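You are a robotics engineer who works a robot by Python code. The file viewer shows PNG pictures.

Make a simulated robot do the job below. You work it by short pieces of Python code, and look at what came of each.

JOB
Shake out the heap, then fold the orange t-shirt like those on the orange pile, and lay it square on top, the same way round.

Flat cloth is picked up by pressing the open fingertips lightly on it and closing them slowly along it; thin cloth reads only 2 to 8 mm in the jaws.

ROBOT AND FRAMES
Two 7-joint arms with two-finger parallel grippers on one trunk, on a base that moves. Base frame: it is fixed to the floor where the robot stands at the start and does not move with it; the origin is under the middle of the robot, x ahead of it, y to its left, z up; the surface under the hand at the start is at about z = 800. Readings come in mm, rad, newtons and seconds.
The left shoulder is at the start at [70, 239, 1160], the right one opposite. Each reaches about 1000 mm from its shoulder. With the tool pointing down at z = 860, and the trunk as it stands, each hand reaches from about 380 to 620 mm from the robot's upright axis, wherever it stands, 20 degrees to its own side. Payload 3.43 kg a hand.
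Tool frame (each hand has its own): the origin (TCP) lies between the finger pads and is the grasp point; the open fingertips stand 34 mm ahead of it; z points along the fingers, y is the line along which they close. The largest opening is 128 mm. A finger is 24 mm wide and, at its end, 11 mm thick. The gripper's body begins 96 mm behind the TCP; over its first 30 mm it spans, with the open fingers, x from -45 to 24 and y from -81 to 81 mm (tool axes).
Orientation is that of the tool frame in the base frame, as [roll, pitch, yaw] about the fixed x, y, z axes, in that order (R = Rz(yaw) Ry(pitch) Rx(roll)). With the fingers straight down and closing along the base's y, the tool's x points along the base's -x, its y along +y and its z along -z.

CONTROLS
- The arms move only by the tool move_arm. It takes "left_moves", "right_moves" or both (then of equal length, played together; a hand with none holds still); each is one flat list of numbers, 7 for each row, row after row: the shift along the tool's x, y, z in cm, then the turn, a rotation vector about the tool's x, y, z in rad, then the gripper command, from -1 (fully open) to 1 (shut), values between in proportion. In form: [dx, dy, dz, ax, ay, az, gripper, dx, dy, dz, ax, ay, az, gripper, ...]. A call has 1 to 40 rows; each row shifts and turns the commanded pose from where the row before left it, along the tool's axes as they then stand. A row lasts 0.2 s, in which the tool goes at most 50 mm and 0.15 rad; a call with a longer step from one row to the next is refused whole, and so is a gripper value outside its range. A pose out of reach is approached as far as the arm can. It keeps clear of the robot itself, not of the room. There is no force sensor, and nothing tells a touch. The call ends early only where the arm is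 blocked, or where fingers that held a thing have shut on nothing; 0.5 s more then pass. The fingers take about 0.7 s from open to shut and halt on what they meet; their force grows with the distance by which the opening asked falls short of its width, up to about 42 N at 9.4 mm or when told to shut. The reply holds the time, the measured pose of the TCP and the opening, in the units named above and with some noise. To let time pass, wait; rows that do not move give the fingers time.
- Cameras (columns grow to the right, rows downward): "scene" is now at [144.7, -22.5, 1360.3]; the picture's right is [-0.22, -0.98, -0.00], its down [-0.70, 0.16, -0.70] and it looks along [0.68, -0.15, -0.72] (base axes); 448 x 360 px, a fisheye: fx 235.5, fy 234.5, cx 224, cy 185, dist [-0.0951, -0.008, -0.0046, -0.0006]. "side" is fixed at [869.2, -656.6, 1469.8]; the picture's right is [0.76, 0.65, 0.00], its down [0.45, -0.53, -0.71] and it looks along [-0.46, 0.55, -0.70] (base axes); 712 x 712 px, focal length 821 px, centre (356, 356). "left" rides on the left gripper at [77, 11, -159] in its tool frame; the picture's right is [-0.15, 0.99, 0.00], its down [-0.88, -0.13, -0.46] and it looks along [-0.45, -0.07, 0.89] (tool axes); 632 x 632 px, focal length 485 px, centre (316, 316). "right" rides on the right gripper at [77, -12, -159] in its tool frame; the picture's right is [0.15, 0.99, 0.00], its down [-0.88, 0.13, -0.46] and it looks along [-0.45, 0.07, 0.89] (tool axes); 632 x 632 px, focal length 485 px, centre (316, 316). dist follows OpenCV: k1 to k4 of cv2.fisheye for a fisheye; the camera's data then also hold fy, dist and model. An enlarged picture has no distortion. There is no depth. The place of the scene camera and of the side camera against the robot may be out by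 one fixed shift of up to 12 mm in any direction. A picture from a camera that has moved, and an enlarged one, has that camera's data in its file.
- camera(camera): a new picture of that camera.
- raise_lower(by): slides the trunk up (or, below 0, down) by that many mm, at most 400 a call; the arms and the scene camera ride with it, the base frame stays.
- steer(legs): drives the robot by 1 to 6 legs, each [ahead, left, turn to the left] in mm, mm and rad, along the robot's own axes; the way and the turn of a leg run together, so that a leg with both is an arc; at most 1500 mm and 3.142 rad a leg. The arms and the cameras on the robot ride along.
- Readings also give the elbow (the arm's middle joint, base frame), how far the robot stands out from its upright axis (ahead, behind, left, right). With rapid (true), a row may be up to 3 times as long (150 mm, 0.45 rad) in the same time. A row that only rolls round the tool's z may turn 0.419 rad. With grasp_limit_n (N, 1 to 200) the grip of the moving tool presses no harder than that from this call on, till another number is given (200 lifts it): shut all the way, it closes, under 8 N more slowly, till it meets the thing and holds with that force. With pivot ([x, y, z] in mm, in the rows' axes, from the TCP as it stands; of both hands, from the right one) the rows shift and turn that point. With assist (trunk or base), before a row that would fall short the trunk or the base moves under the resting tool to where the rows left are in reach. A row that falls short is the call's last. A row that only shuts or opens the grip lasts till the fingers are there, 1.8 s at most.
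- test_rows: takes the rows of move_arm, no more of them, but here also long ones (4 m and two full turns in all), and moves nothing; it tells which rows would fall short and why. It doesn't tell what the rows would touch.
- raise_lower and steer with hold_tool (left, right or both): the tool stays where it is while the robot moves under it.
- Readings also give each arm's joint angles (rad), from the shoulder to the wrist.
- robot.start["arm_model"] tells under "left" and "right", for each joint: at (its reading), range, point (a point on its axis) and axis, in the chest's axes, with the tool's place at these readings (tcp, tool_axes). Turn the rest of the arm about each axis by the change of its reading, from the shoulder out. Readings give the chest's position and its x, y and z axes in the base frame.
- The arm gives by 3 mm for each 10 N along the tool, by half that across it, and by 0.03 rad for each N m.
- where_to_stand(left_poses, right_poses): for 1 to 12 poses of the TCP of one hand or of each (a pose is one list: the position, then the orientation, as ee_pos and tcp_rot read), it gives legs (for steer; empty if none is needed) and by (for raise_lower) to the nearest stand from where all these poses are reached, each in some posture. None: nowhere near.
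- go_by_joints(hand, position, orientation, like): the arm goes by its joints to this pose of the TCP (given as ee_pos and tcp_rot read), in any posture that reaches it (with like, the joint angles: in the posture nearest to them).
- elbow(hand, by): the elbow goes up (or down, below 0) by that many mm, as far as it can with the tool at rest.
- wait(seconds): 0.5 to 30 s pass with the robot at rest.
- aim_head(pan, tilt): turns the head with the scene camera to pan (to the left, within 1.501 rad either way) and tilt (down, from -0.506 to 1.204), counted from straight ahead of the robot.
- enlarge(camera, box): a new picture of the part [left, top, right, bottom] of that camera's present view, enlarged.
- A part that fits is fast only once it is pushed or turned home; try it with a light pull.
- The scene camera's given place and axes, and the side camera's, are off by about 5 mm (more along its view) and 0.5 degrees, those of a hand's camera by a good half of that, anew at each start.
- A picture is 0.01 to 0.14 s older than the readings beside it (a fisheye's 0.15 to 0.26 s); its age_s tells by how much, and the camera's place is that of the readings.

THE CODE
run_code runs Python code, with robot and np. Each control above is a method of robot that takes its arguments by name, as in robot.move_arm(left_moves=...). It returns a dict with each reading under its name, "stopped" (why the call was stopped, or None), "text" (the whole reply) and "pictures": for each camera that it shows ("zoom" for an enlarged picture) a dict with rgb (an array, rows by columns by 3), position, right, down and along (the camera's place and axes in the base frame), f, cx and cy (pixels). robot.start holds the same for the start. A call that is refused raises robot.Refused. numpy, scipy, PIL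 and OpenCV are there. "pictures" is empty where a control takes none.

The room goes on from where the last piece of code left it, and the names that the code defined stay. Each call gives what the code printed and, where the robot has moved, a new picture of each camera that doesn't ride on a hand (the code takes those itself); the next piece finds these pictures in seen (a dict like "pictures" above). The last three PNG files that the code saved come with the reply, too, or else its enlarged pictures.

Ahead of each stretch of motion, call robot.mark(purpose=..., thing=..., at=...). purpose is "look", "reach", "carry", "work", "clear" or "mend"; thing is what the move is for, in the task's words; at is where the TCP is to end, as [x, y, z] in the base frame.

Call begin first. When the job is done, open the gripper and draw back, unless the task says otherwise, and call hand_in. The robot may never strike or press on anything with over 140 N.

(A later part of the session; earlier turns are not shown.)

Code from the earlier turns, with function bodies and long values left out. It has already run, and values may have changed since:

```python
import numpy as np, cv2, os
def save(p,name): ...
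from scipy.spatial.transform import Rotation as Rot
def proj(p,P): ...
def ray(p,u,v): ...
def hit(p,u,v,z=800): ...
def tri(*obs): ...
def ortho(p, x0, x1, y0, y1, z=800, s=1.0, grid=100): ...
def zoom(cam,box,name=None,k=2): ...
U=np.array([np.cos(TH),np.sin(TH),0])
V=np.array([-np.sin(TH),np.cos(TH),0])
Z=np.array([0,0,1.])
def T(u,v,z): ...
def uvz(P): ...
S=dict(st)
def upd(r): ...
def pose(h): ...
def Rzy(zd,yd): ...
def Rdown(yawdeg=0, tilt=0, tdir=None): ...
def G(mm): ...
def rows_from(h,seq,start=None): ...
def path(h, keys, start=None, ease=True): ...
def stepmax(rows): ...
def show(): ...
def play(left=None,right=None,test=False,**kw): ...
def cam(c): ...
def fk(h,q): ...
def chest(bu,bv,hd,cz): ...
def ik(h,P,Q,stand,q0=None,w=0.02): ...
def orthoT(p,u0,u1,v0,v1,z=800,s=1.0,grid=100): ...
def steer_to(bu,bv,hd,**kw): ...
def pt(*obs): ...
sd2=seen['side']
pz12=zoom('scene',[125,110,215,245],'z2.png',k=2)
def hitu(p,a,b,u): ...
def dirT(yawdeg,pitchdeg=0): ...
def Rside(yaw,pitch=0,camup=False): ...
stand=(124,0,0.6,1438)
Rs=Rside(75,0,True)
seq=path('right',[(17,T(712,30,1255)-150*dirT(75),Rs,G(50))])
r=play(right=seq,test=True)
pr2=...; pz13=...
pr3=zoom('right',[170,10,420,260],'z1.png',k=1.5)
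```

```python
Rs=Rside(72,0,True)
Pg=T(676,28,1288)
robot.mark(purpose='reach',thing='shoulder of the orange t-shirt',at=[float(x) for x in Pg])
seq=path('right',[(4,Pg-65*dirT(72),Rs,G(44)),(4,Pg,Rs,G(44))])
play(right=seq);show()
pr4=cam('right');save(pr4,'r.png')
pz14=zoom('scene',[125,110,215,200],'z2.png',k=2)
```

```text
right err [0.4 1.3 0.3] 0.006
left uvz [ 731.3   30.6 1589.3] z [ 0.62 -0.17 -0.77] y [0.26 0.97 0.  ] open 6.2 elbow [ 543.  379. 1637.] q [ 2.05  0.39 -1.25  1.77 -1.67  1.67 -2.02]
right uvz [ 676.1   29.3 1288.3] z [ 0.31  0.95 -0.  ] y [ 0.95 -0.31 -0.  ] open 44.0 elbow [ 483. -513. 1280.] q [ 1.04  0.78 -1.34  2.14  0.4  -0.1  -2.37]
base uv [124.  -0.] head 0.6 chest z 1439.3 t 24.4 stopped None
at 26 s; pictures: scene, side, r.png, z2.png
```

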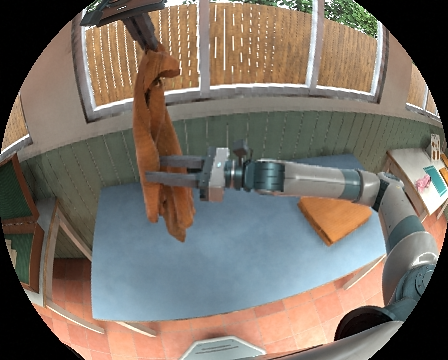

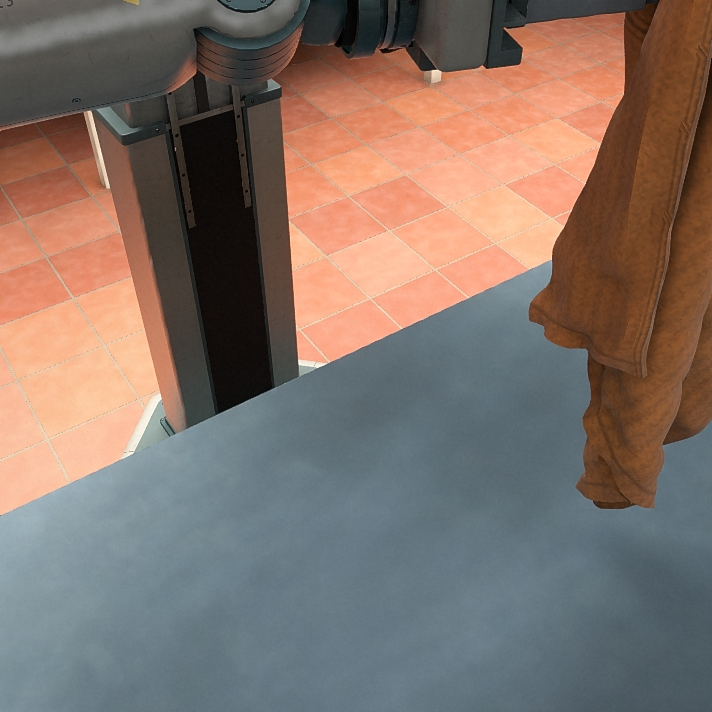

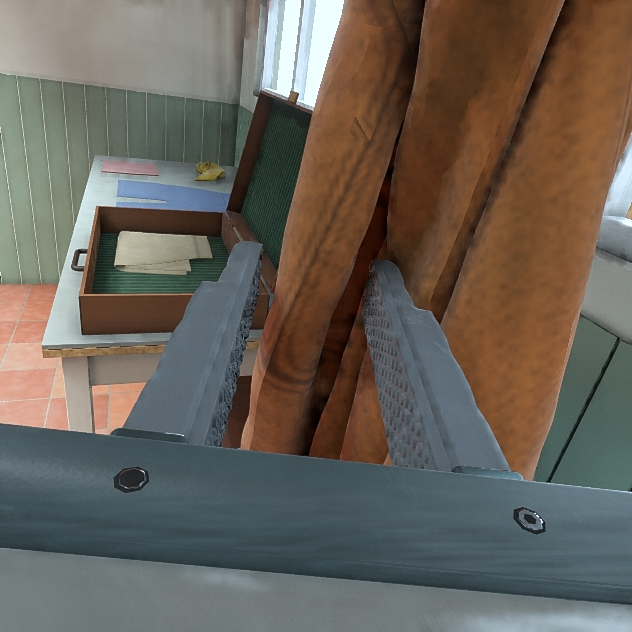

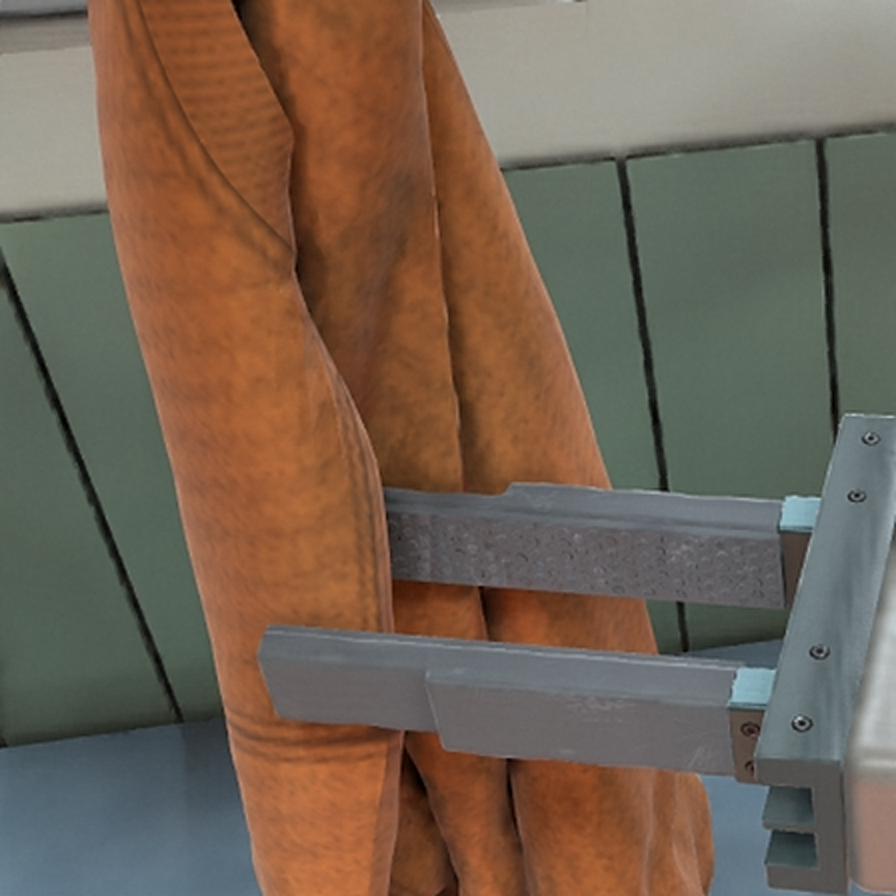

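```python
seq=[(Pg,Rs,G(w)) for w in (30,15)]+[(Pg,Rs,1.0)]*2
play(right=seq);show()
for z in(1540,1580):
  for t,d in((0,U),(20,U),(20,V),(35,U+V)):
    print(z,t,d.round(1),ik('right',T(700,-60,z),Rdown(-100,t,d),stand))
print(ik('left',T(680,160,1130),Rside(-72,0,True),stand))
pr5=cam('right');save(pr5,'r.png')
```

```text
right err [ 0.1 -0.2 -0.1] 0.005
left uvz [ 731.3   30.4 1589.3] z [ 0.62 -0.17 -0.77] y [0.26 0.97 0.  ] open 6.2 elbow [ 543.  379. 1637.] q [ 2.05  0.39 -1.25  1.77 -1.67  1.67 -2.02]
right uvz [ 676.2   27.8 1287.9] z [0.31 0.95 0.  ] y [ 0.95 -0.31 -0.  ] open 2.6 elbow [ 484. -514. 1284.] q [ 1.05  0.78 -1.36  2.13  0.41 -0.08 -2.37]
base uv [124.  -0.] head 0.6 chest z 1439.3 t 29.9 stopped None
1540 0 [ 1.  -0.3  0. ] (array([ 1.94304638,  0.35426896, -1.20601866,  1.57832135,  1.89240677,
       -1.95713   , -2.95197   ]), np.float64(30.2), np.float64(0.24), array([ 573., -352., 1602.]))
1540 20 [ 1.  -0.3  0. ] (array([ 1.95019712,  0.3648548 , -1.18516879,  1.77772986,  1.63299611,
       -1.95713   , -2.95197   ]), np.float64(19.8), np.float64(0.16), array([ 570., -357., 1604.]))
1540 20 [0.3 1.  0. ] (array([ 1.69992091,  0.37857038, -0.82884564,  1.62967791,  1.80271754,
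       -1.95713   , -2.95197   ]), np.float64(22.5), np.float64(0.18), array([ 594., -368., 1515.]))
1540 35 [1.2 0.7 0. ] (array([ 1.82147577,  0.54788346, -1.04390498,  1.94780046,  1.570564  ,
       -1.6354382 , -2.95197   ]), np.float64(13.3), np.float64(0.13), array([ 558., -432., 1551.]))
1580 0 [ 1.  -0.3  0. ] (array([ 2.01085121,  0.34866656, -1.2115462 ,  1.5199275 ,  1.931272  ,
       -1.95713   , -2.95197   ]), np.float64(34.7), np.float64(0.28), array([ 562., -350., 1627.]))
1580 20 [ 1.  -0.3  0. ] (array([ 2.02244249,  0.35700001, -1.18972636,  1.71613301,  1.67157355,
       -1.95713   , -2.95197   ]), np.float64(24.3), np.float64(0.2), array([ 558., -354., 1631.]))
1580 20 [0.3 1.  0. ] (array([ 1.77809643,  0.37151541, -0.84135703,  1.5596844 ,  1.84259237,
       -1.95713   , -2.95197   ]), np.float64(24.8), np.float64(0.2), array([ 588., -365., 1546.]))
1580 35 [1.2 0.7 0. ] (array([ 1.81581345,  0.48166022, -0.91843762,  1.87171523,  1.57053318,
       -1.76329961, -2.95197   ]), np.float64(16.2), np.float64(0.15), array([ 569., -408., 1555.]))
(array([ 0.42855255,  0.89190624, -0.81319778,  1.76923072, -0.50380582,
        0.62625812, -1.75527317]), np.float64(0.0), np.float64(0.0), array([ 325.,  562., 1186.]))
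at 31 s; pictures: scene, side, r.png
```

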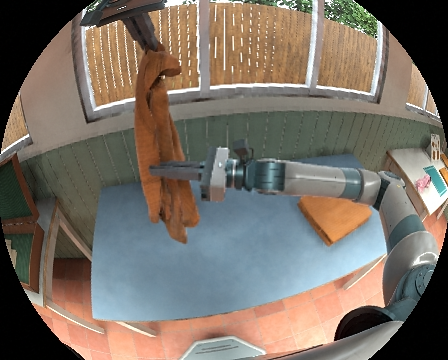

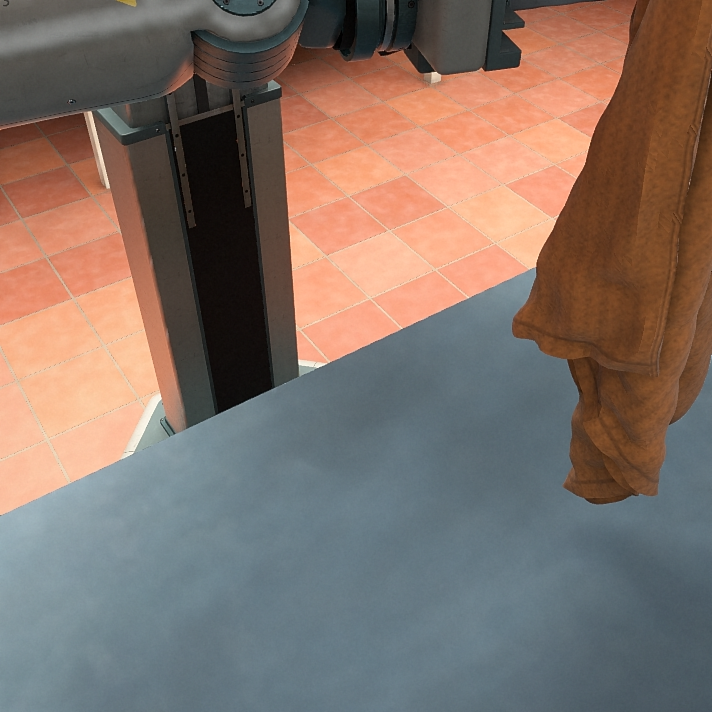

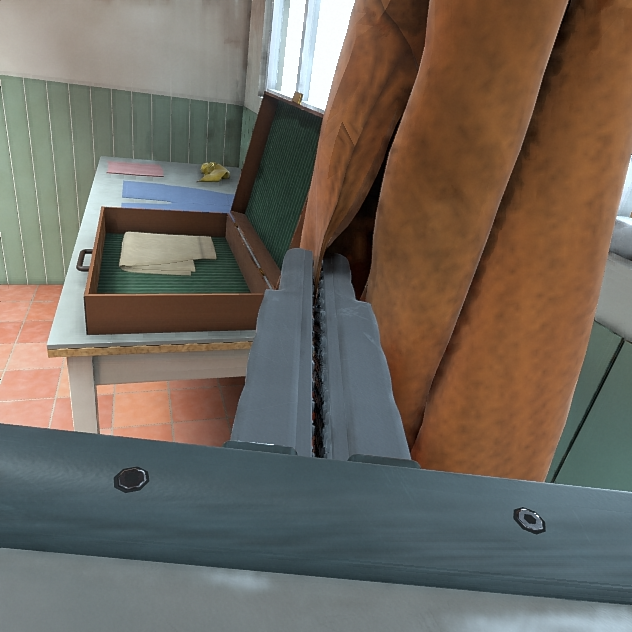

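```python
def simq(h,seq,stand,q0=None,every=2):
    q=np.array(S[h+'_joint angles'] if q0 is None else q0)
    for i,(P,Q,g) in enumerate(seq):
        q,e,a,el=ik(h,P,Q,stand,q,w=0.1)
        if i%every==0 or i==len(seq)-1: print(h[0],i,q.round(2),e,a,el)
    return q
RR1=Rside(88,-20,True);RR2=Rside(85,-65,True)
RL1=Rside(-40,-45,False)
RL2=Rside(-72,0,True)
seqR=path('right',[(5,T(680,-70,1370),RR1,1),(9,T(690,-70,1560),RR2,1)])
seqL=path('left',[(5,T(735,120,1560),Rdown(25,35,dirT(-35)),1),(9,T(720,150,1400),Rdown(100,45,dirT(-65)),1)])
print([round(np.linalg.norm(a[0]+25*a[1][:,2]-b[0]-25*b[1][:,2])) for a,b in zip(seqL,seqR)])
simq('right',seqR,stand);simq('left',seqL,stand)
play(left=seqL,right=seqR,test=True)
```

```text
[278, 266, 259, 255, 247, 230, 212, 196, 189, 192, 205, 222, 238, 251]
r 0 [ 1.29  0.84 -1.58  2.1   0.45  0.04 -2.3 ] 0.0 0.0 [ 494. -531. 1354.]
r 2 [ 1.79  0.89 -2.04  2.06  0.38  0.29 -2.04] 0.0 0.0 [ 485. -547. 1490.]
r 4 [ 2.11  0.82 -2.3   1.97  0.26  0.52 -1.81] 0.0 0.0 [ 471. -531. 1581.]
r 6 [ 2.36  0.7  -2.46  1.95  0.21  0.58 -1.61] 0.0 0.0 [ 451. -493. 1666.]
r 8 [ 2.53  0.58 -2.52  1.87  0.09  0.7  -1.36] 0.0 0.0 [ 426. -453. 1727.]
r 10 [ 2.63  0.47 -2.52  1.74 -0.02  0.88 -1.15] 0.0 0.0 [ 407. -412. 1768.]
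r 12 [ 2.68  0.36 -2.52  1.6  -0.1   1.06 -1.03] 0.0 0.0 [ 396. -368. 1793.]
r 13 [ 2.69  0.31 -2.52  1.55 -0.14  1.14 -0.99] 0.0 0.0 [ 395. -347. 1801.]
l 0 [ 2.02  0.42 -1.24  1.74 -1.64  1.66 -1.92] 0.0 0.0 [ 544.  391. 1626.]
l 2 [ 1.97  0.52 -1.19  1.75 -1.57  1.64 -1.72] 0.0 0.0 [ 536.  433. 1601.]
l 4 [ 1.91  0.61 -1.16  1.77 -1.5   1.6  -1.49] 0.0 0.0 [ 526.  468. 1575.]
l 6 [ 1.85  0.66 -1.15  1.79 -1.44  1.56 -1.22] 0.0 0.0 [ 522.  487. 1551.]
l 8 [ 1.77  0.73 -1.15  1.84 -1.41  1.47 -0.96] 0.0 0.0 [ 513.  511. 1518.]
l 10 [ 1.66  0.81 -1.15  1.9  -1.4   1.35 -0.7 ] 0.0 0.0 [ 499.  535. 1482.]
l 12 [ 1.57  0.87 -1.15  1.95 -1.39  1.22 -0.45] 0.0 0.0 [ 482.  554. 1451.]
l 13 [ 1.53  0.9  -1.15  1.97 -1.39  1.16 -0.31] 0.0 0.0 [ 474.  562. 1441.]
{'left_moves': (np.float64(23.2), np.float64(0.163)), 'right_moves': (np.float64(31.4), np.float64(0.089))}
every row is in reach
at 32 s; pictures: scene, side
```

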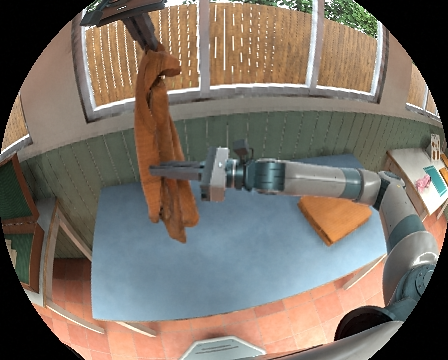

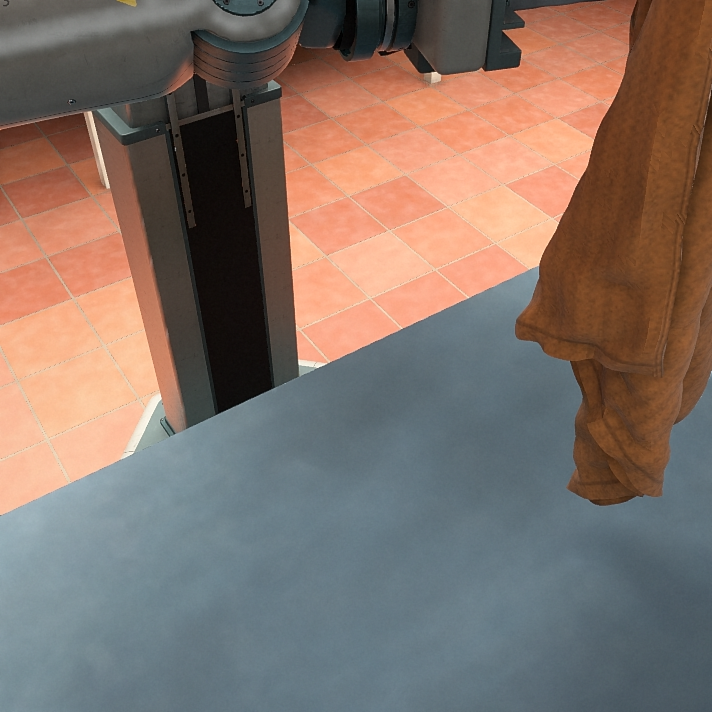

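```python
robot.mark(purpose='work',thing='shake out the heap',at=[float(x) for x in T(690,-70,1560)])
seqR=path('right',[(5,T(680,-70,1370),RR1,1),(10,T(690,-70,1560),RR2,1)])
seqL=path('left',[(5,T(735,130,1555),Rdown(25,35,dirT(-35)),1),(10,T(715,160,1410),Rdown(100,45,dirT(-65)),1)])
print([round(np.linalg.norm(a[0]+25*a[1][:,2]-b[0]-25*b[1][:,2])) for a,b in zip(seqL,seqR)])
play(left=seqL,right=seqR);show()
pz15=zoom('scene',[60,30,280,250],'z2.png',k=2)
pl7=cam('left');save(pl7,'l.png')
```

```text
[277, 264, 258, 257, 250, 236, 220, 207, 200, 199, 206, 217, 231, 243, 252]
Traceback (most recent call last):
  File "code22", line 6, in <module>
    play(left=seqL,right=seqR);show()
    ~~~~^^^^^^^^^^^^^^^^^^^^^^
  File "code6", line 62, in play
    r=upd(robot.move_arm(**args,**kw))
          ~~~~~~~~~~~~~~^^^^^^^^^^^^^
Refused: row 1 steps farther than a row can; nothing moved
at 32 s; pictures: scene, side
```

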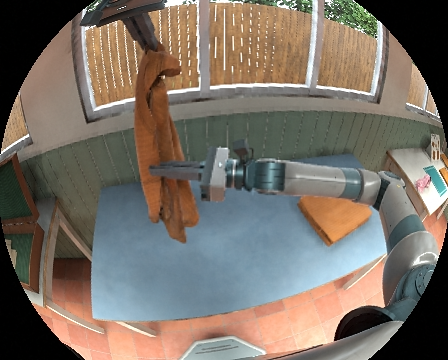

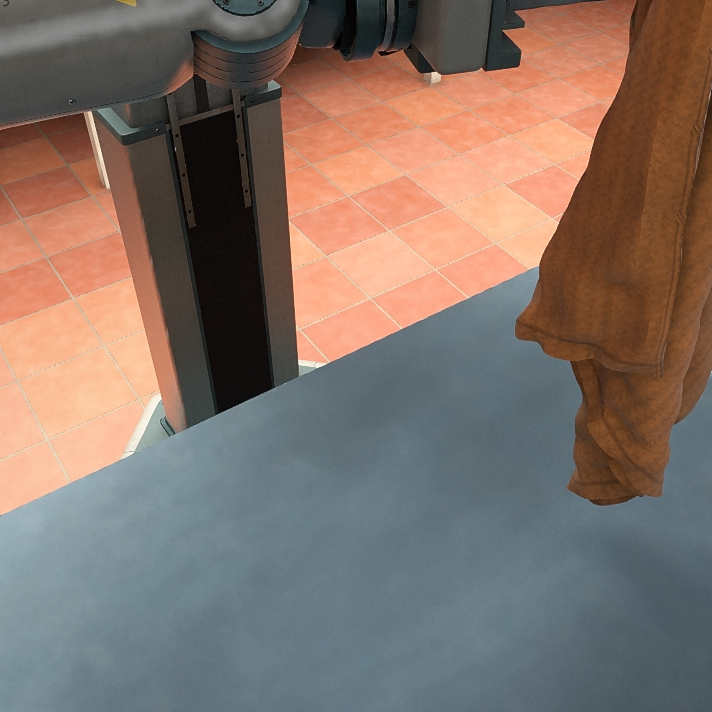

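```python
seqR=path('right',[(6,T(680,-70,1370),RR1,1),(10,T(690,-70,1560),RR2,1)])
seqL=path('left',[(6,T(735,130,1555),Rdown(25,35,dirT(-35)),1),(10,T(715,160,1410),Rdown(100,45,dirT(-65)),1)])
print(stepmax(rows_from('left',seqL)),stepmax(rows_from('right',seqR)))
play(left=seqL,right=seqR);show()
pz15=zoom('scene',[60,30,280,250],'z2.png',k=2)
pl7=cam('left');save(pl7,'l.png')
```

```text
(np.float64(21.5), np.float64(0.147)) (np.float64(26.0), np.float64(0.079))
left err [-1.2  0.7 -0.2] 0.003
right err [0.1 1.4 0.3] 0.007
left uvz [ 713.6  160.3 1409.8] z [ 0.3  -0.64 -0.71] y [-0.95 -0.24 -0.18] open 5.8 elbow [ 464.  569. 1445.] q [ 1.54  0.93 -1.12  1.99 -1.36  1.18 -0.32]
right uvz [ 689.7  -68.6 1560.3] z [ 0.04  0.42 -0.91] y [ 1.   -0.09  0.  ] open 2.6 elbow [ 428. -400. 1761.] q [ 2.56  0.45 -2.2   1.57 -0.45  1.2  -0.71]
base uv [124.  -0.] head 0.6 chest z 1438.9 t 36.5 stopped None
at 39 s; pictures: scene, side, z2.png, l.png
```

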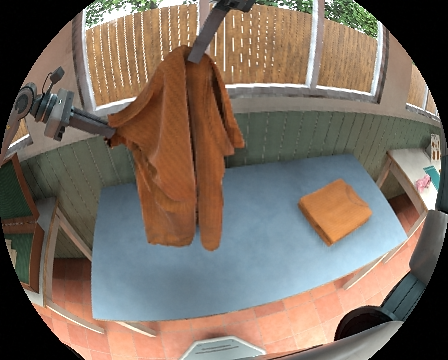

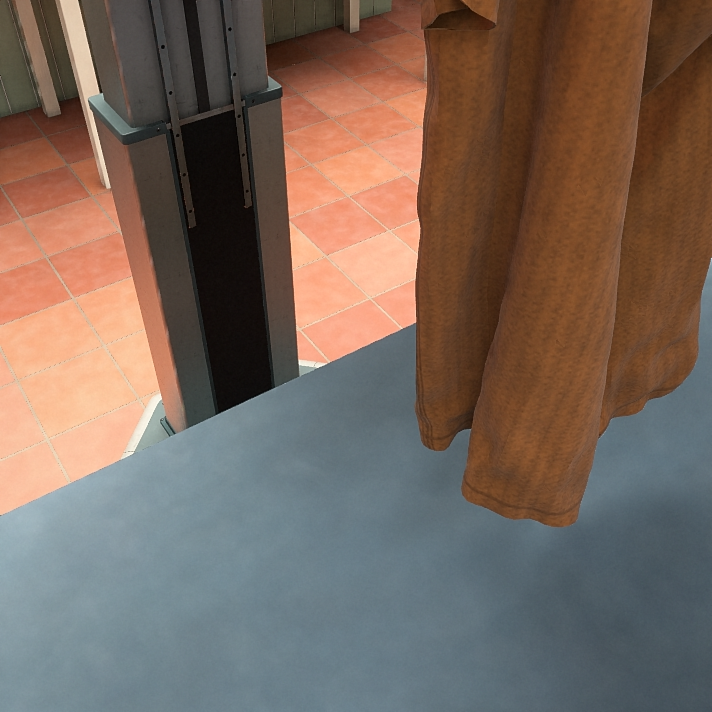

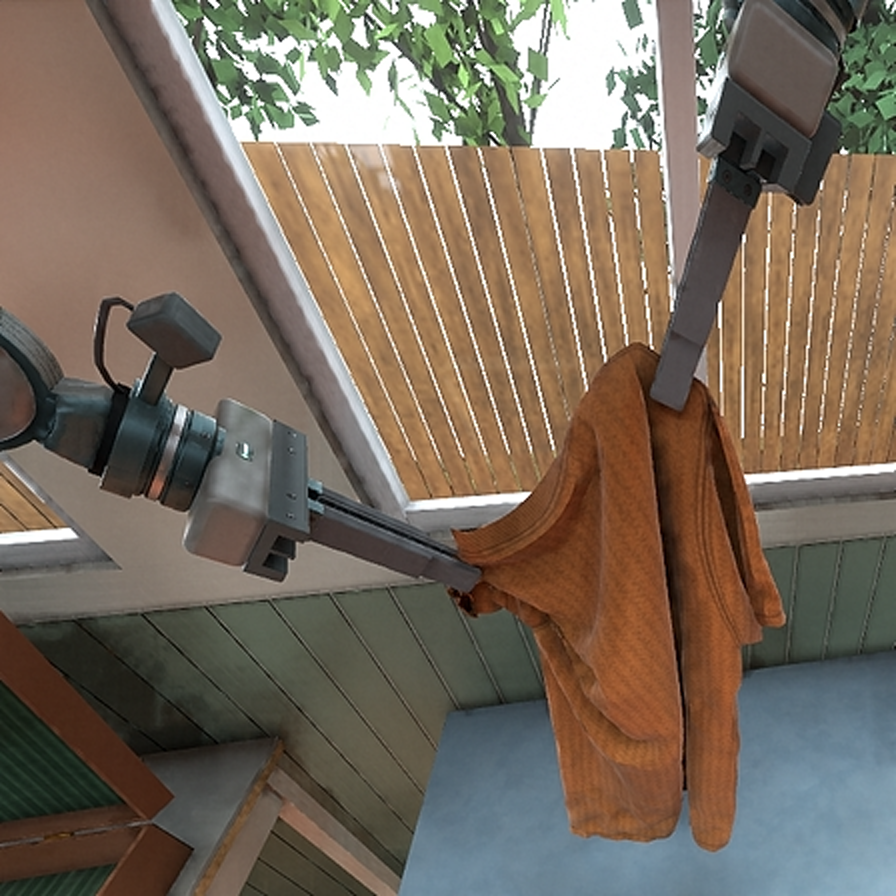

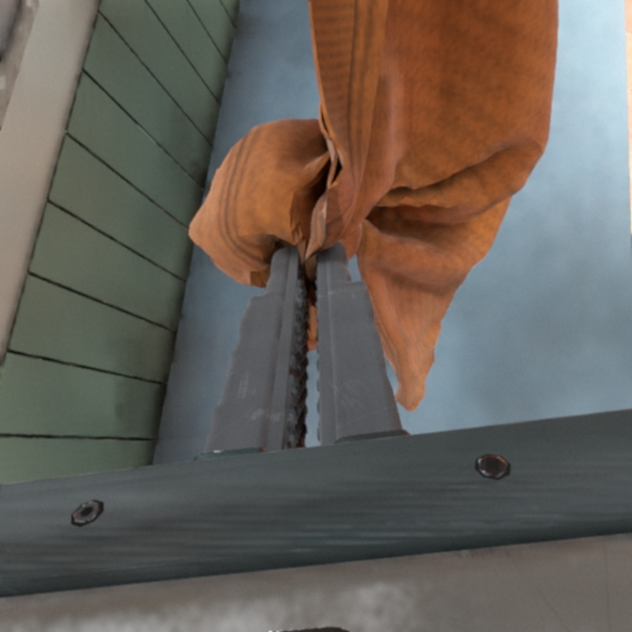

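```python
robot.mark(purpose='reach',thing='other shoulder of the orange t-shirt',at=[float(x) for x in T(690,60,1150)])
Ra=Rdown(103,55,dirT(-68))
seqL=path('left',[(3,T(712,125,1365),Ra,1),(3,T(706,140,1360),Ra,G(60)),(8,T(660,200,1170),Rside(-75,0,True),G(50))])
print(stepmax(rows_from('left',seqL)))
r=play(left=seqL,test=True)
play(left=seqL);upd(robot.wait(seconds=1.5));show()
pz15=zoom('scene',[110,30,280,250],'z2.png',k=2)
pl7=cam('left');save(pl7,'l.png')
```

```text
(np.float64(34.0), np.float64(0.079))
{'left_moves': (np.float64(34.0), np.float64(0.079))}
every row is in reach
left err [-0.1 -0.1 -0.5] 0.004
left uvz [ 660.   199.8 1169.6] z [ 0.26 -0.97  0.  ] y [-0.97 -0.26  0.  ] open 50.2 elbow [ 295.  582. 1201.] q [ 0.34  0.96 -0.62  1.84 -0.57  0.75 -1.62]
right uvz [ 689.5  -68.  1560.2] z [ 0.04  0.42 -0.91] y [ 1.   -0.09  0.  ] open 2.6 elbow [ 429. -400. 1760.] q [ 2.56  0.45 -2.2   1.56 -0.44  1.21 -0.71]
base uv [124.  -0.] head 0.6 chest z 1437.8 t 43.9 stopped None
at 45 s; pictures: scene, side, z2.png, l.png
```

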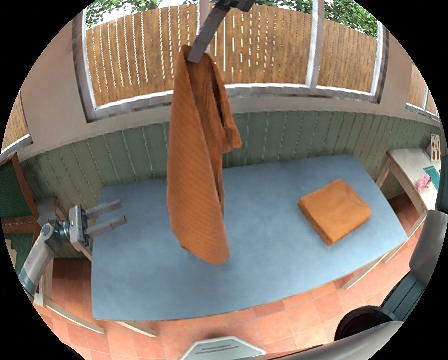

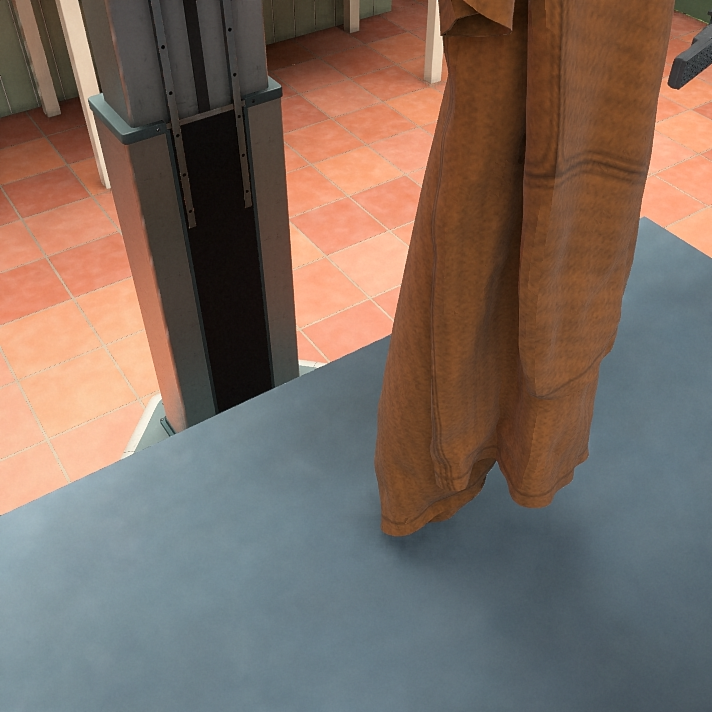

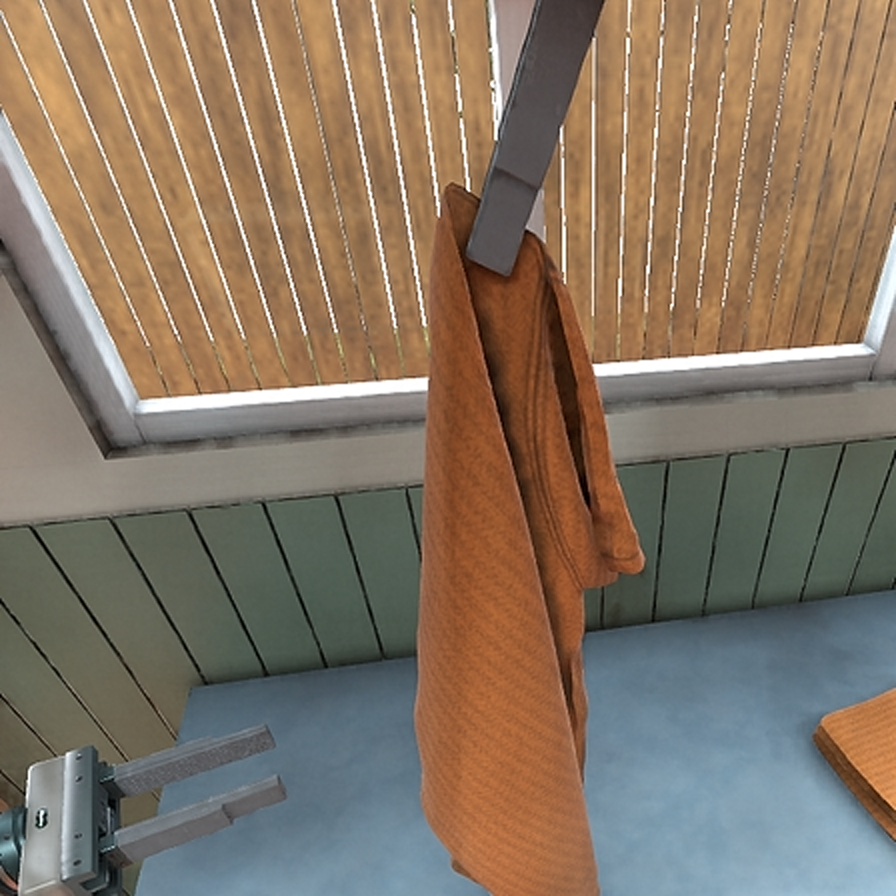

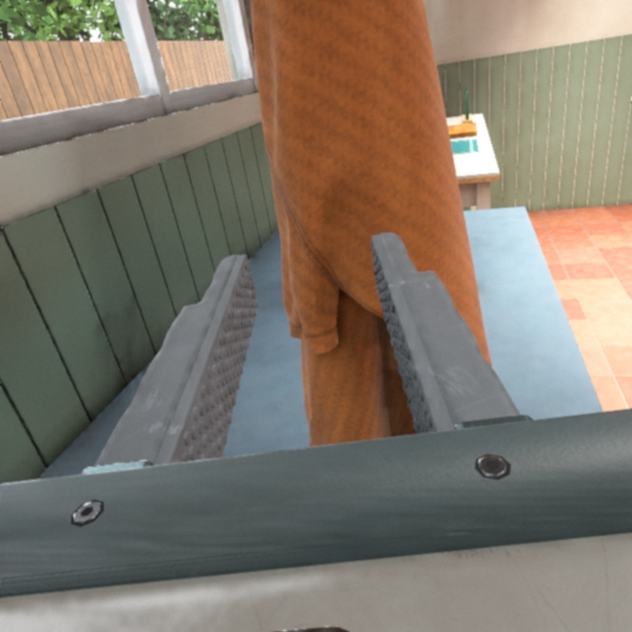

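```python
sd3=seen['side']
pR,QR=pose('right');tipR=pR+25*QR[:,2];print(uvz(tipR))
def Rv(deg): return Rot.from_euler('z',deg,degrees=True).as_matrix()
def turnseq(tip0,tip1,Q0,Q1,ang,n):
    out=[];D=Rot.from_matrix((Rv(ang)@Q0).T@Q1).as_rotvec()
    for i in range(1,n+1):
        s=i/n;s2=0.5*s+0.5*(3*s*s-2*s**3)
        Q=Rv(ang*s2)@Q0@Rot.from_rotvec(D*s2).as_matrix();out.append((tip0+(tip1-tip0)*s2-25*Q[:,2],Q,1.0))
    return out
Q1=Rside(85-155,-78,True)
seqR=turnseq(tipR,T(715,-50,1535),QR,Q1,-155,24)
print(stepmax(rows_from('right',seqR)))
simq('right',seqR,stand,every=4);play(right=seqR,test=True)
```

```text
[ 690.52515173  -57.56688863 1537.48643597]
(np.float64(2.1), np.float64(0.141))
r 0 [ 2.57  0.44 -2.22  1.57 -0.45  1.18 -0.66] 0.0 0.0 [ 426. -393. 1764.]
r 4 [ 2.7   0.36 -2.36  1.65 -0.45  1.05 -0.32] 0.0 0.0 [ 389. -365. 1798.]
r 8 [ 2.82  0.2  -2.52  1.67 -0.4   0.97  0.14] 0.0 0.0 [ 352. -299. 1833.]
r 12 [ 2.81  0.08 -2.52  1.6  -0.48  1.09  0.75] 0.0 0.0 [ 355. -250. 1836.]
r 16 [ 2.75 -0.   -2.52  1.46 -0.48  1.28  1.26] 0.0 0.0 [ 379. -213. 1826.]
r 20 [ 2.68 -0.04 -2.52  1.33 -0.46  1.43  1.66] 0.0 0.0 [ 405. -196. 1810.]
r 23 [ 2.64 -0.05 -2.52  1.26 -0.44  1.5   1.87] 0.0 0.0 [ 418. -191. 1802.]
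{'right_moves': (np.float64(2.1), np.float64(0.141))}
every row is in reach
at 45 s; pictures: scene, side
```

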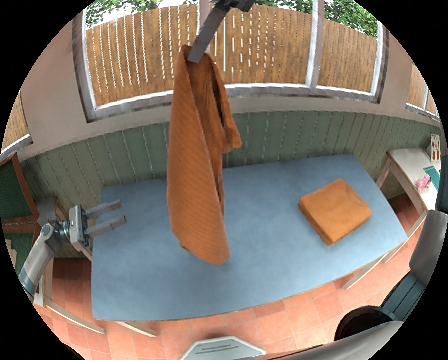

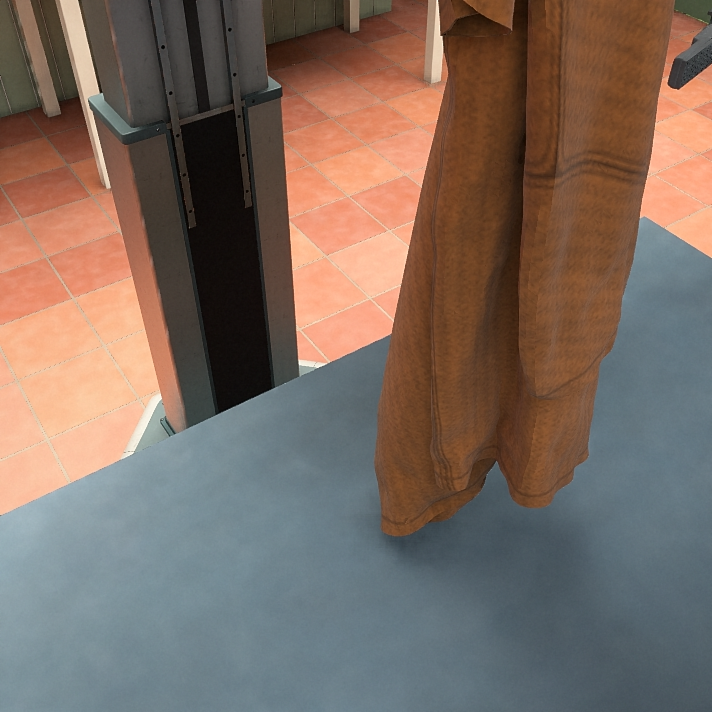

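```python
robot.mark(purpose='work',thing='turn the hanging orange t-shirt to present its other shoulder',at=[float(x) for x in T(715,-45,1590)])
seqR=turnseq(tipR,T(715,-50,1565),QR,Q1,-155,24)
play(right=seqR);upd(robot.wait(seconds=1.5));show()
pz15=zoom('scene',[130,90,270,270],'z2.png',k=2)
pl7=cam('left');save(pl7,'l.png')
```

```text
right err [-0.4 -0.8  0.7] 0.005
left uvz [ 660.1  199.9 1169.6] z [ 0.26 -0.97  0.  ] y [-0.97 -0.26  0.  ] open 50.2 elbow [ 295.  582. 1202.] q [ 0.34  0.96 -0.62  1.84 -0.57  0.75 -1.62]
right uvz [ 713.5  -46.7 1589.8] z [ 0.07 -0.2  -0.98] y [-0.94 -0.34  0.01] open 2.6 elbow [ 450. -236. 1784.] q [ 2.54  0.06 -2.21  1.19 -0.69  1.7   2.02]
base uv [124.  -0.] head 0.6 chest z 1439.1 t 52.9 stopped None
at 54 s; pictures: scene, side, z2.png, l.png
```

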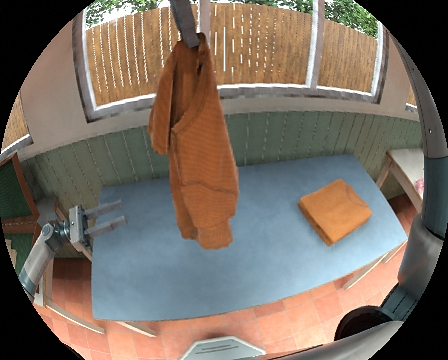

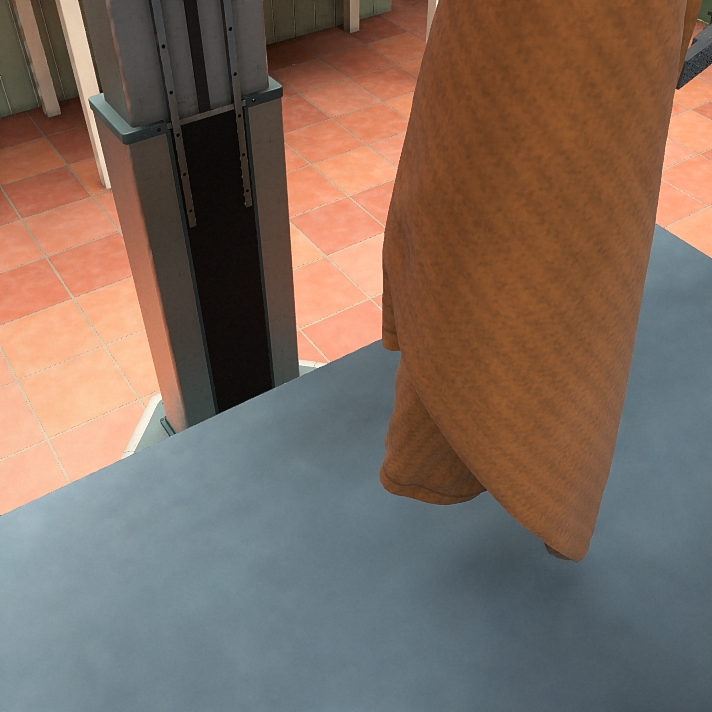

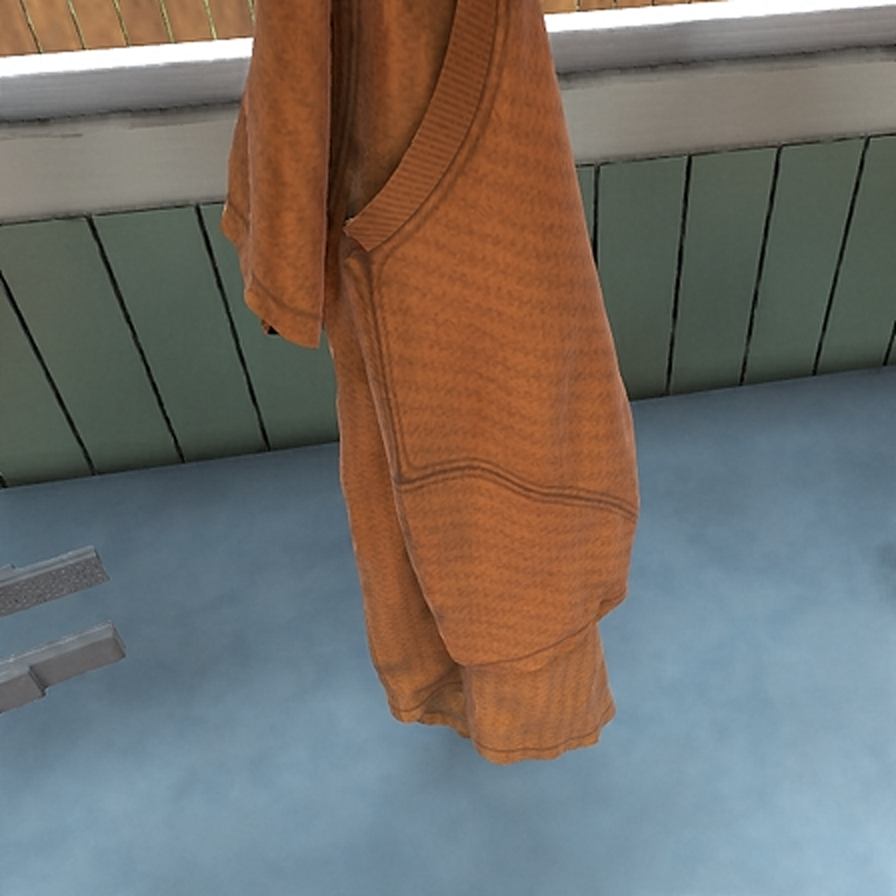

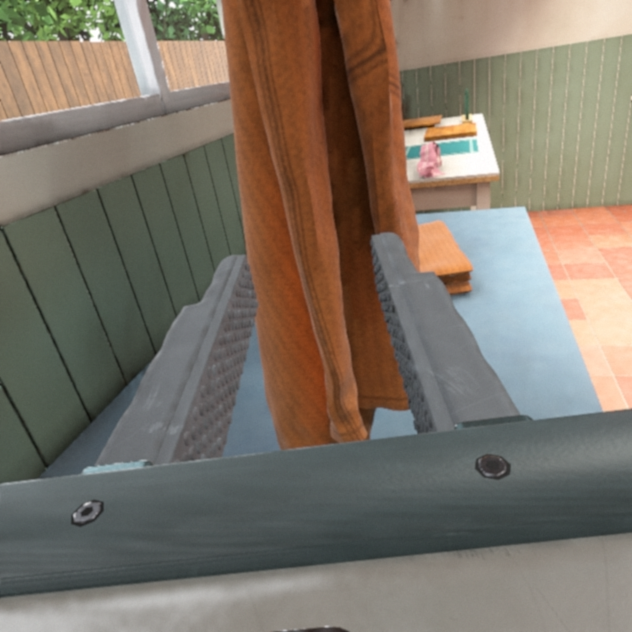

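```python
pl8=zoom('left',[280,0,440,160],'z1.png',k=1.4)
pz16=zoom('scene',[150,30,250,150],'z2.png',k=2)
sp=pt((pl7,384,52),(pz15,402/2,485/2))
for a,b in[(402,485),(392,420),(378,330),(350,235),(470,470),(637,518)]:
    print((a,b),[(u,(proj(pl8,hitu(pz15,a/2,b/2,u))*1.4).round(0),uvz(hitu(pz15,a/2,b/2,u)).round(0)[1:]) for u in(650,670,690)])
```

```text
xyz [ 629. -184. 1248.] uvz [ 655.   -2. 1248.] [1.3 1.3]
(402, 485) [(650, array([625., 256.]), array([  -3., 1251.])), (670, array([469., 474.]), array([  -2., 1231.])), (690, array([327., 674.]), array([-1.000e+00,  1.211e+03]))]
(392, 420) [(650, array([ 594., -242.]), array([  -3., 1298.])), (670, array([427., -11.]), array([  -3., 1280.])), (690, array([275., 201.]), array([  -2., 1263.]))]
(378, 330) [(650, array([ 552., -940.]), array([  -4., 1355.])), (670, array([ 369., -691.]), array([  -3., 1340.])), (690, array([ 201., -463.]), array([  -3., 1325.]))]
(350, 235) [(650, array([  495., -1738.]), array([1.000e+00, 1.406e+03])), (670, array([  291., -1465.]), array([   2., 1394.])), (690, array([  103., -1215.]), array([   3., 1381.]))]
(470, 470) [(650, array([659., 220.]), array([ -40., 1255.])), (670, array([517., 419.]), array([ -41., 1235.])), (690, array([388., 601.]), array([ -42., 1215.]))]
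(637, 518) [(650, array([747., 638.]), array([-136., 1194.])), (670, array([640., 790.]), array([-142., 1171.])), (690, array([543., 929.]), array([-148., 1148.]))]
at 54 s; pictures: z1.png, z2.png
```

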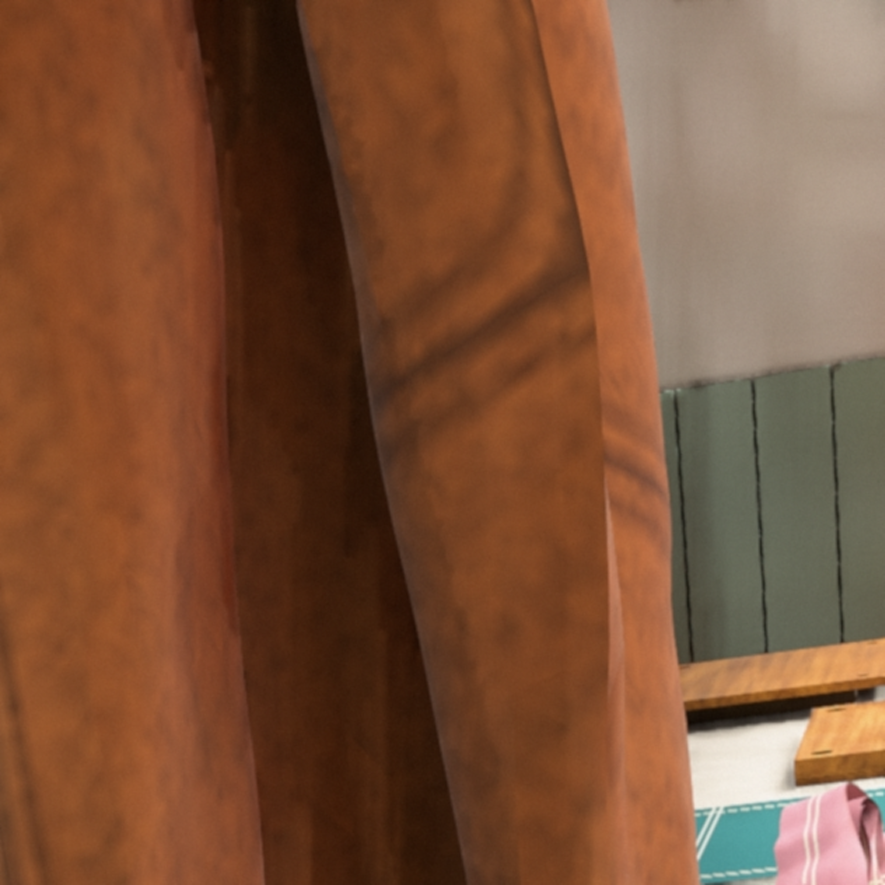

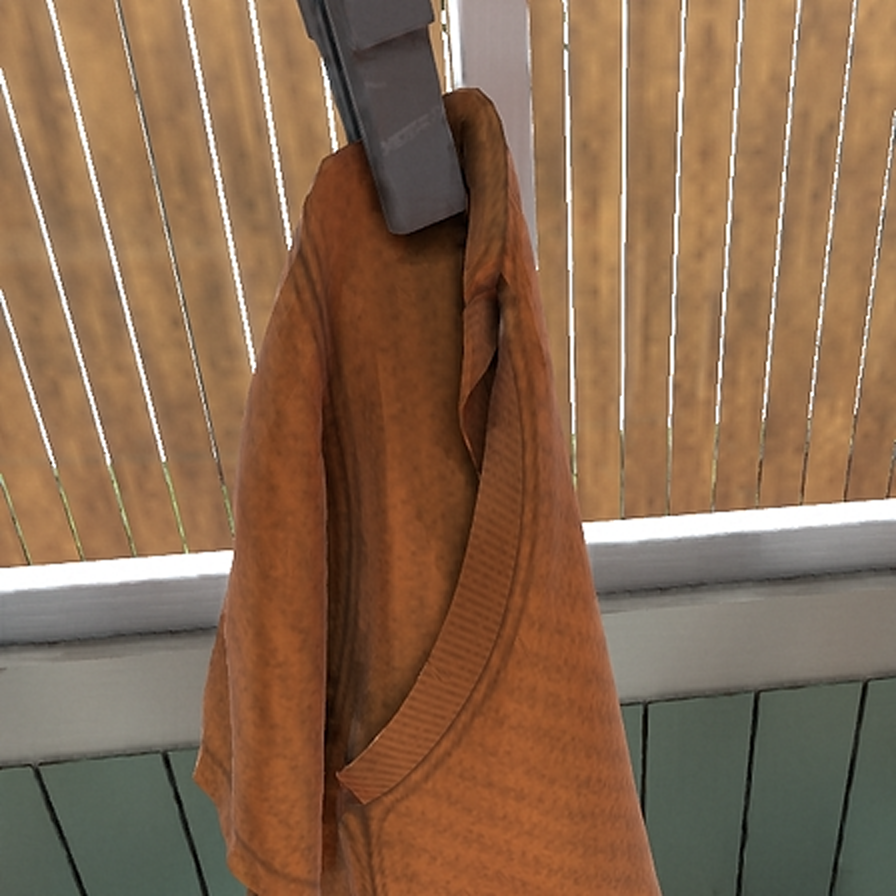

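```python
Rsl=Rside(-78,0,True);Pl=T(662,2,1278)
robot.mark(purpose='reach',thing='other shoulder of the orange t-shirt',at=[float(x) for x in Pl])
seq=path('left',[(6,Pl-70*dirT(-78),Rsl,G(42)),(4,Pl,Rsl,G(42))])
play(left=seq);show()
pl9=cam('left');save(pl9,'l.png')
pz17=zoom('scene',[140,120,240,220],'z2.png',k=2)
```

```text
left err [-0.5 -0.7 -0.5] 0.004
left uvz [6.6170e+02 1.2000e+00 1.2775e+03] z [ 0.21 -0.98 -0.  ] y [-0.98 -0.21 -0.  ] open 41.6 elbow [ 447.  528. 1255.] q [ 0.92  0.8  -1.19  2.08 -0.98  0.23 -1.02]
right uvz [ 713.5  -46.7 1589.8] z [ 0.07 -0.2  -0.98] y [-0.94 -0.34  0.01] open 2.6 elbow [ 449. -237. 1784.] q [ 2.55  0.06 -2.21  1.19 -0.69  1.7   2.02]
base uv [124.  -0.] head 0.6 chest z 1439.3 t 57.1 stopped None
at 59 s; pictures: scene, side, l.png, z2.png
```

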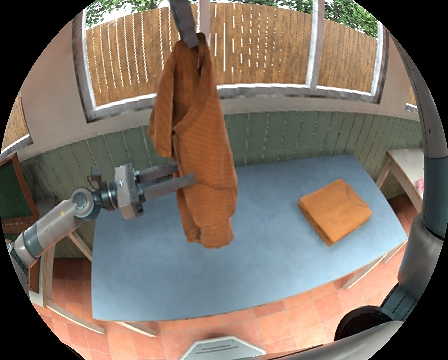

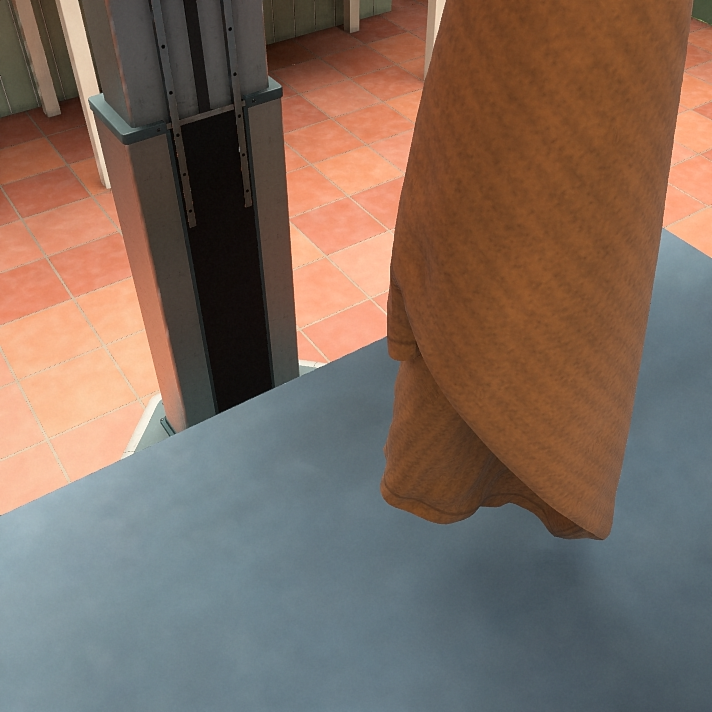

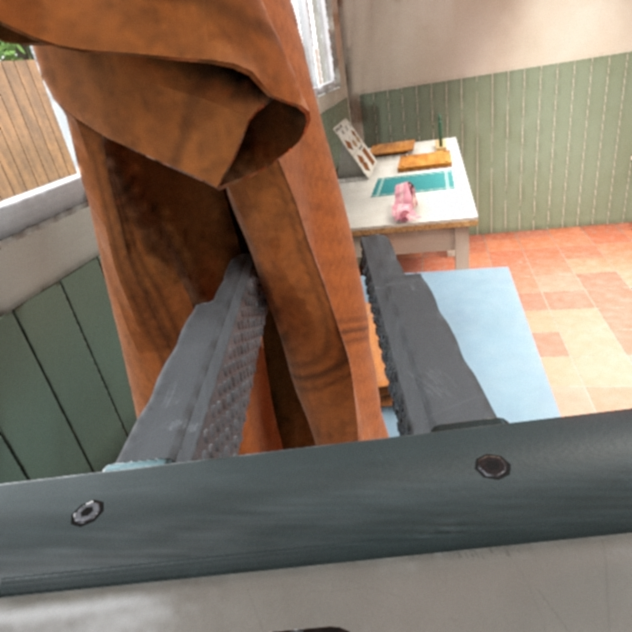

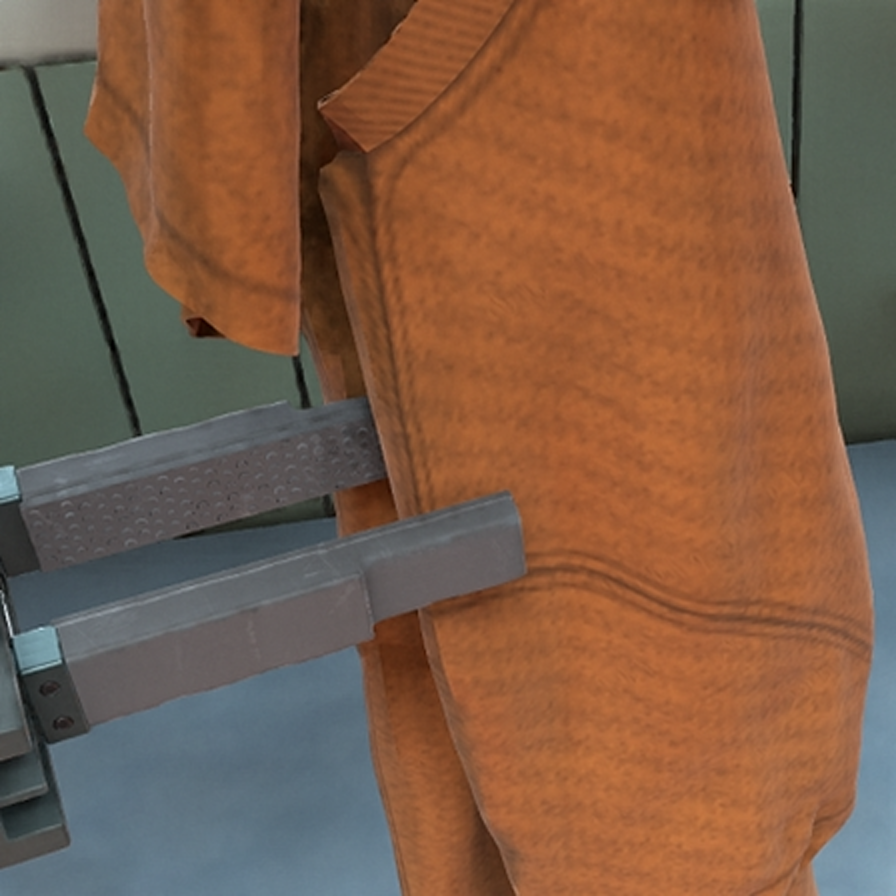

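```python
seq=[(Pl,Rsl,G(w)) for w in (28,14)]+[(Pl,Rsl,1.0)]*2
play(left=seq);print(S['left_opening'])
pR,QR=pose('right');tipR=pR+25*QR[:,2]
QRe=Rside(90,-72,True);QLe=Rside(-90,-72,True)
seqR=turnseq(tipR,T(700,-160,1500),QR,QRe,160,25)
seqL=path('left',[(10,T(670,95,1320),Rside(-84,-28,True),1),(15,T(700,160,1500)-25*QLe[:,2],QLe,1)])
print([round(np.linalg.norm(a[0]+25*a[1][:,2]-b[0]-25*b[1][:,2])) for a,b in zip(seqL,seqR)])
r=play(left=seqL,right=seqR,test=True)
if S['left_opening']>1.5 and 'every row is in reach' in r['text']:
    robot.mark(purpose='work',thing='spread the orange t-shirt by its shoulders',at=[float(x) for x in seqL[-1][0]])
    play(left=seqL,right=seqR);show()
    pz18=zoom('scene',[70,20,330,280],'z2.png',k=2)
```

```text
left err [ 0.3 -0.4  0.3] 0.0
2.6
[292, 292, 291, 289, 288, 288, 287, 287, 288, 288, 287, 286, 284, 282, 281, 280, 281, 284, 288, 292, 298, 304, 310, 315, 320]
{'left_moves': (np.float64(18.4), np.float64(0.052)), 'right_moves': (np.float64(7.2), np.float64(0.14))}
every row is in reach
left err [-1.4 -1.8  0.6] 0.004
right err [-0.7 -0.4 -0.4] 0.012
left uvz [ 699.2  165.6 1524.4] z [ 0.   -0.31 -0.95] y [-1. -0. -0.] open 2.6 elbow [ 497.  481. 1616.] q [ 2.08  0.66 -1.49  1.57 -0.98  1.67 -0.54]
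right uvz [ 699.4 -168.3 1523.4] z [-0.    0.32 -0.95] y [ 1.  0. -0.] open 2.6 elbow [ 487. -486. 1632.] q [ 2.16  0.7  -1.62  1.58 -0.92  1.61 -0.58]
base uv [124.  -0.] head 0.6 chest z 1439.9 t 66.6 stopped None
at 67 s; pictures: scene, side, z2.png
```

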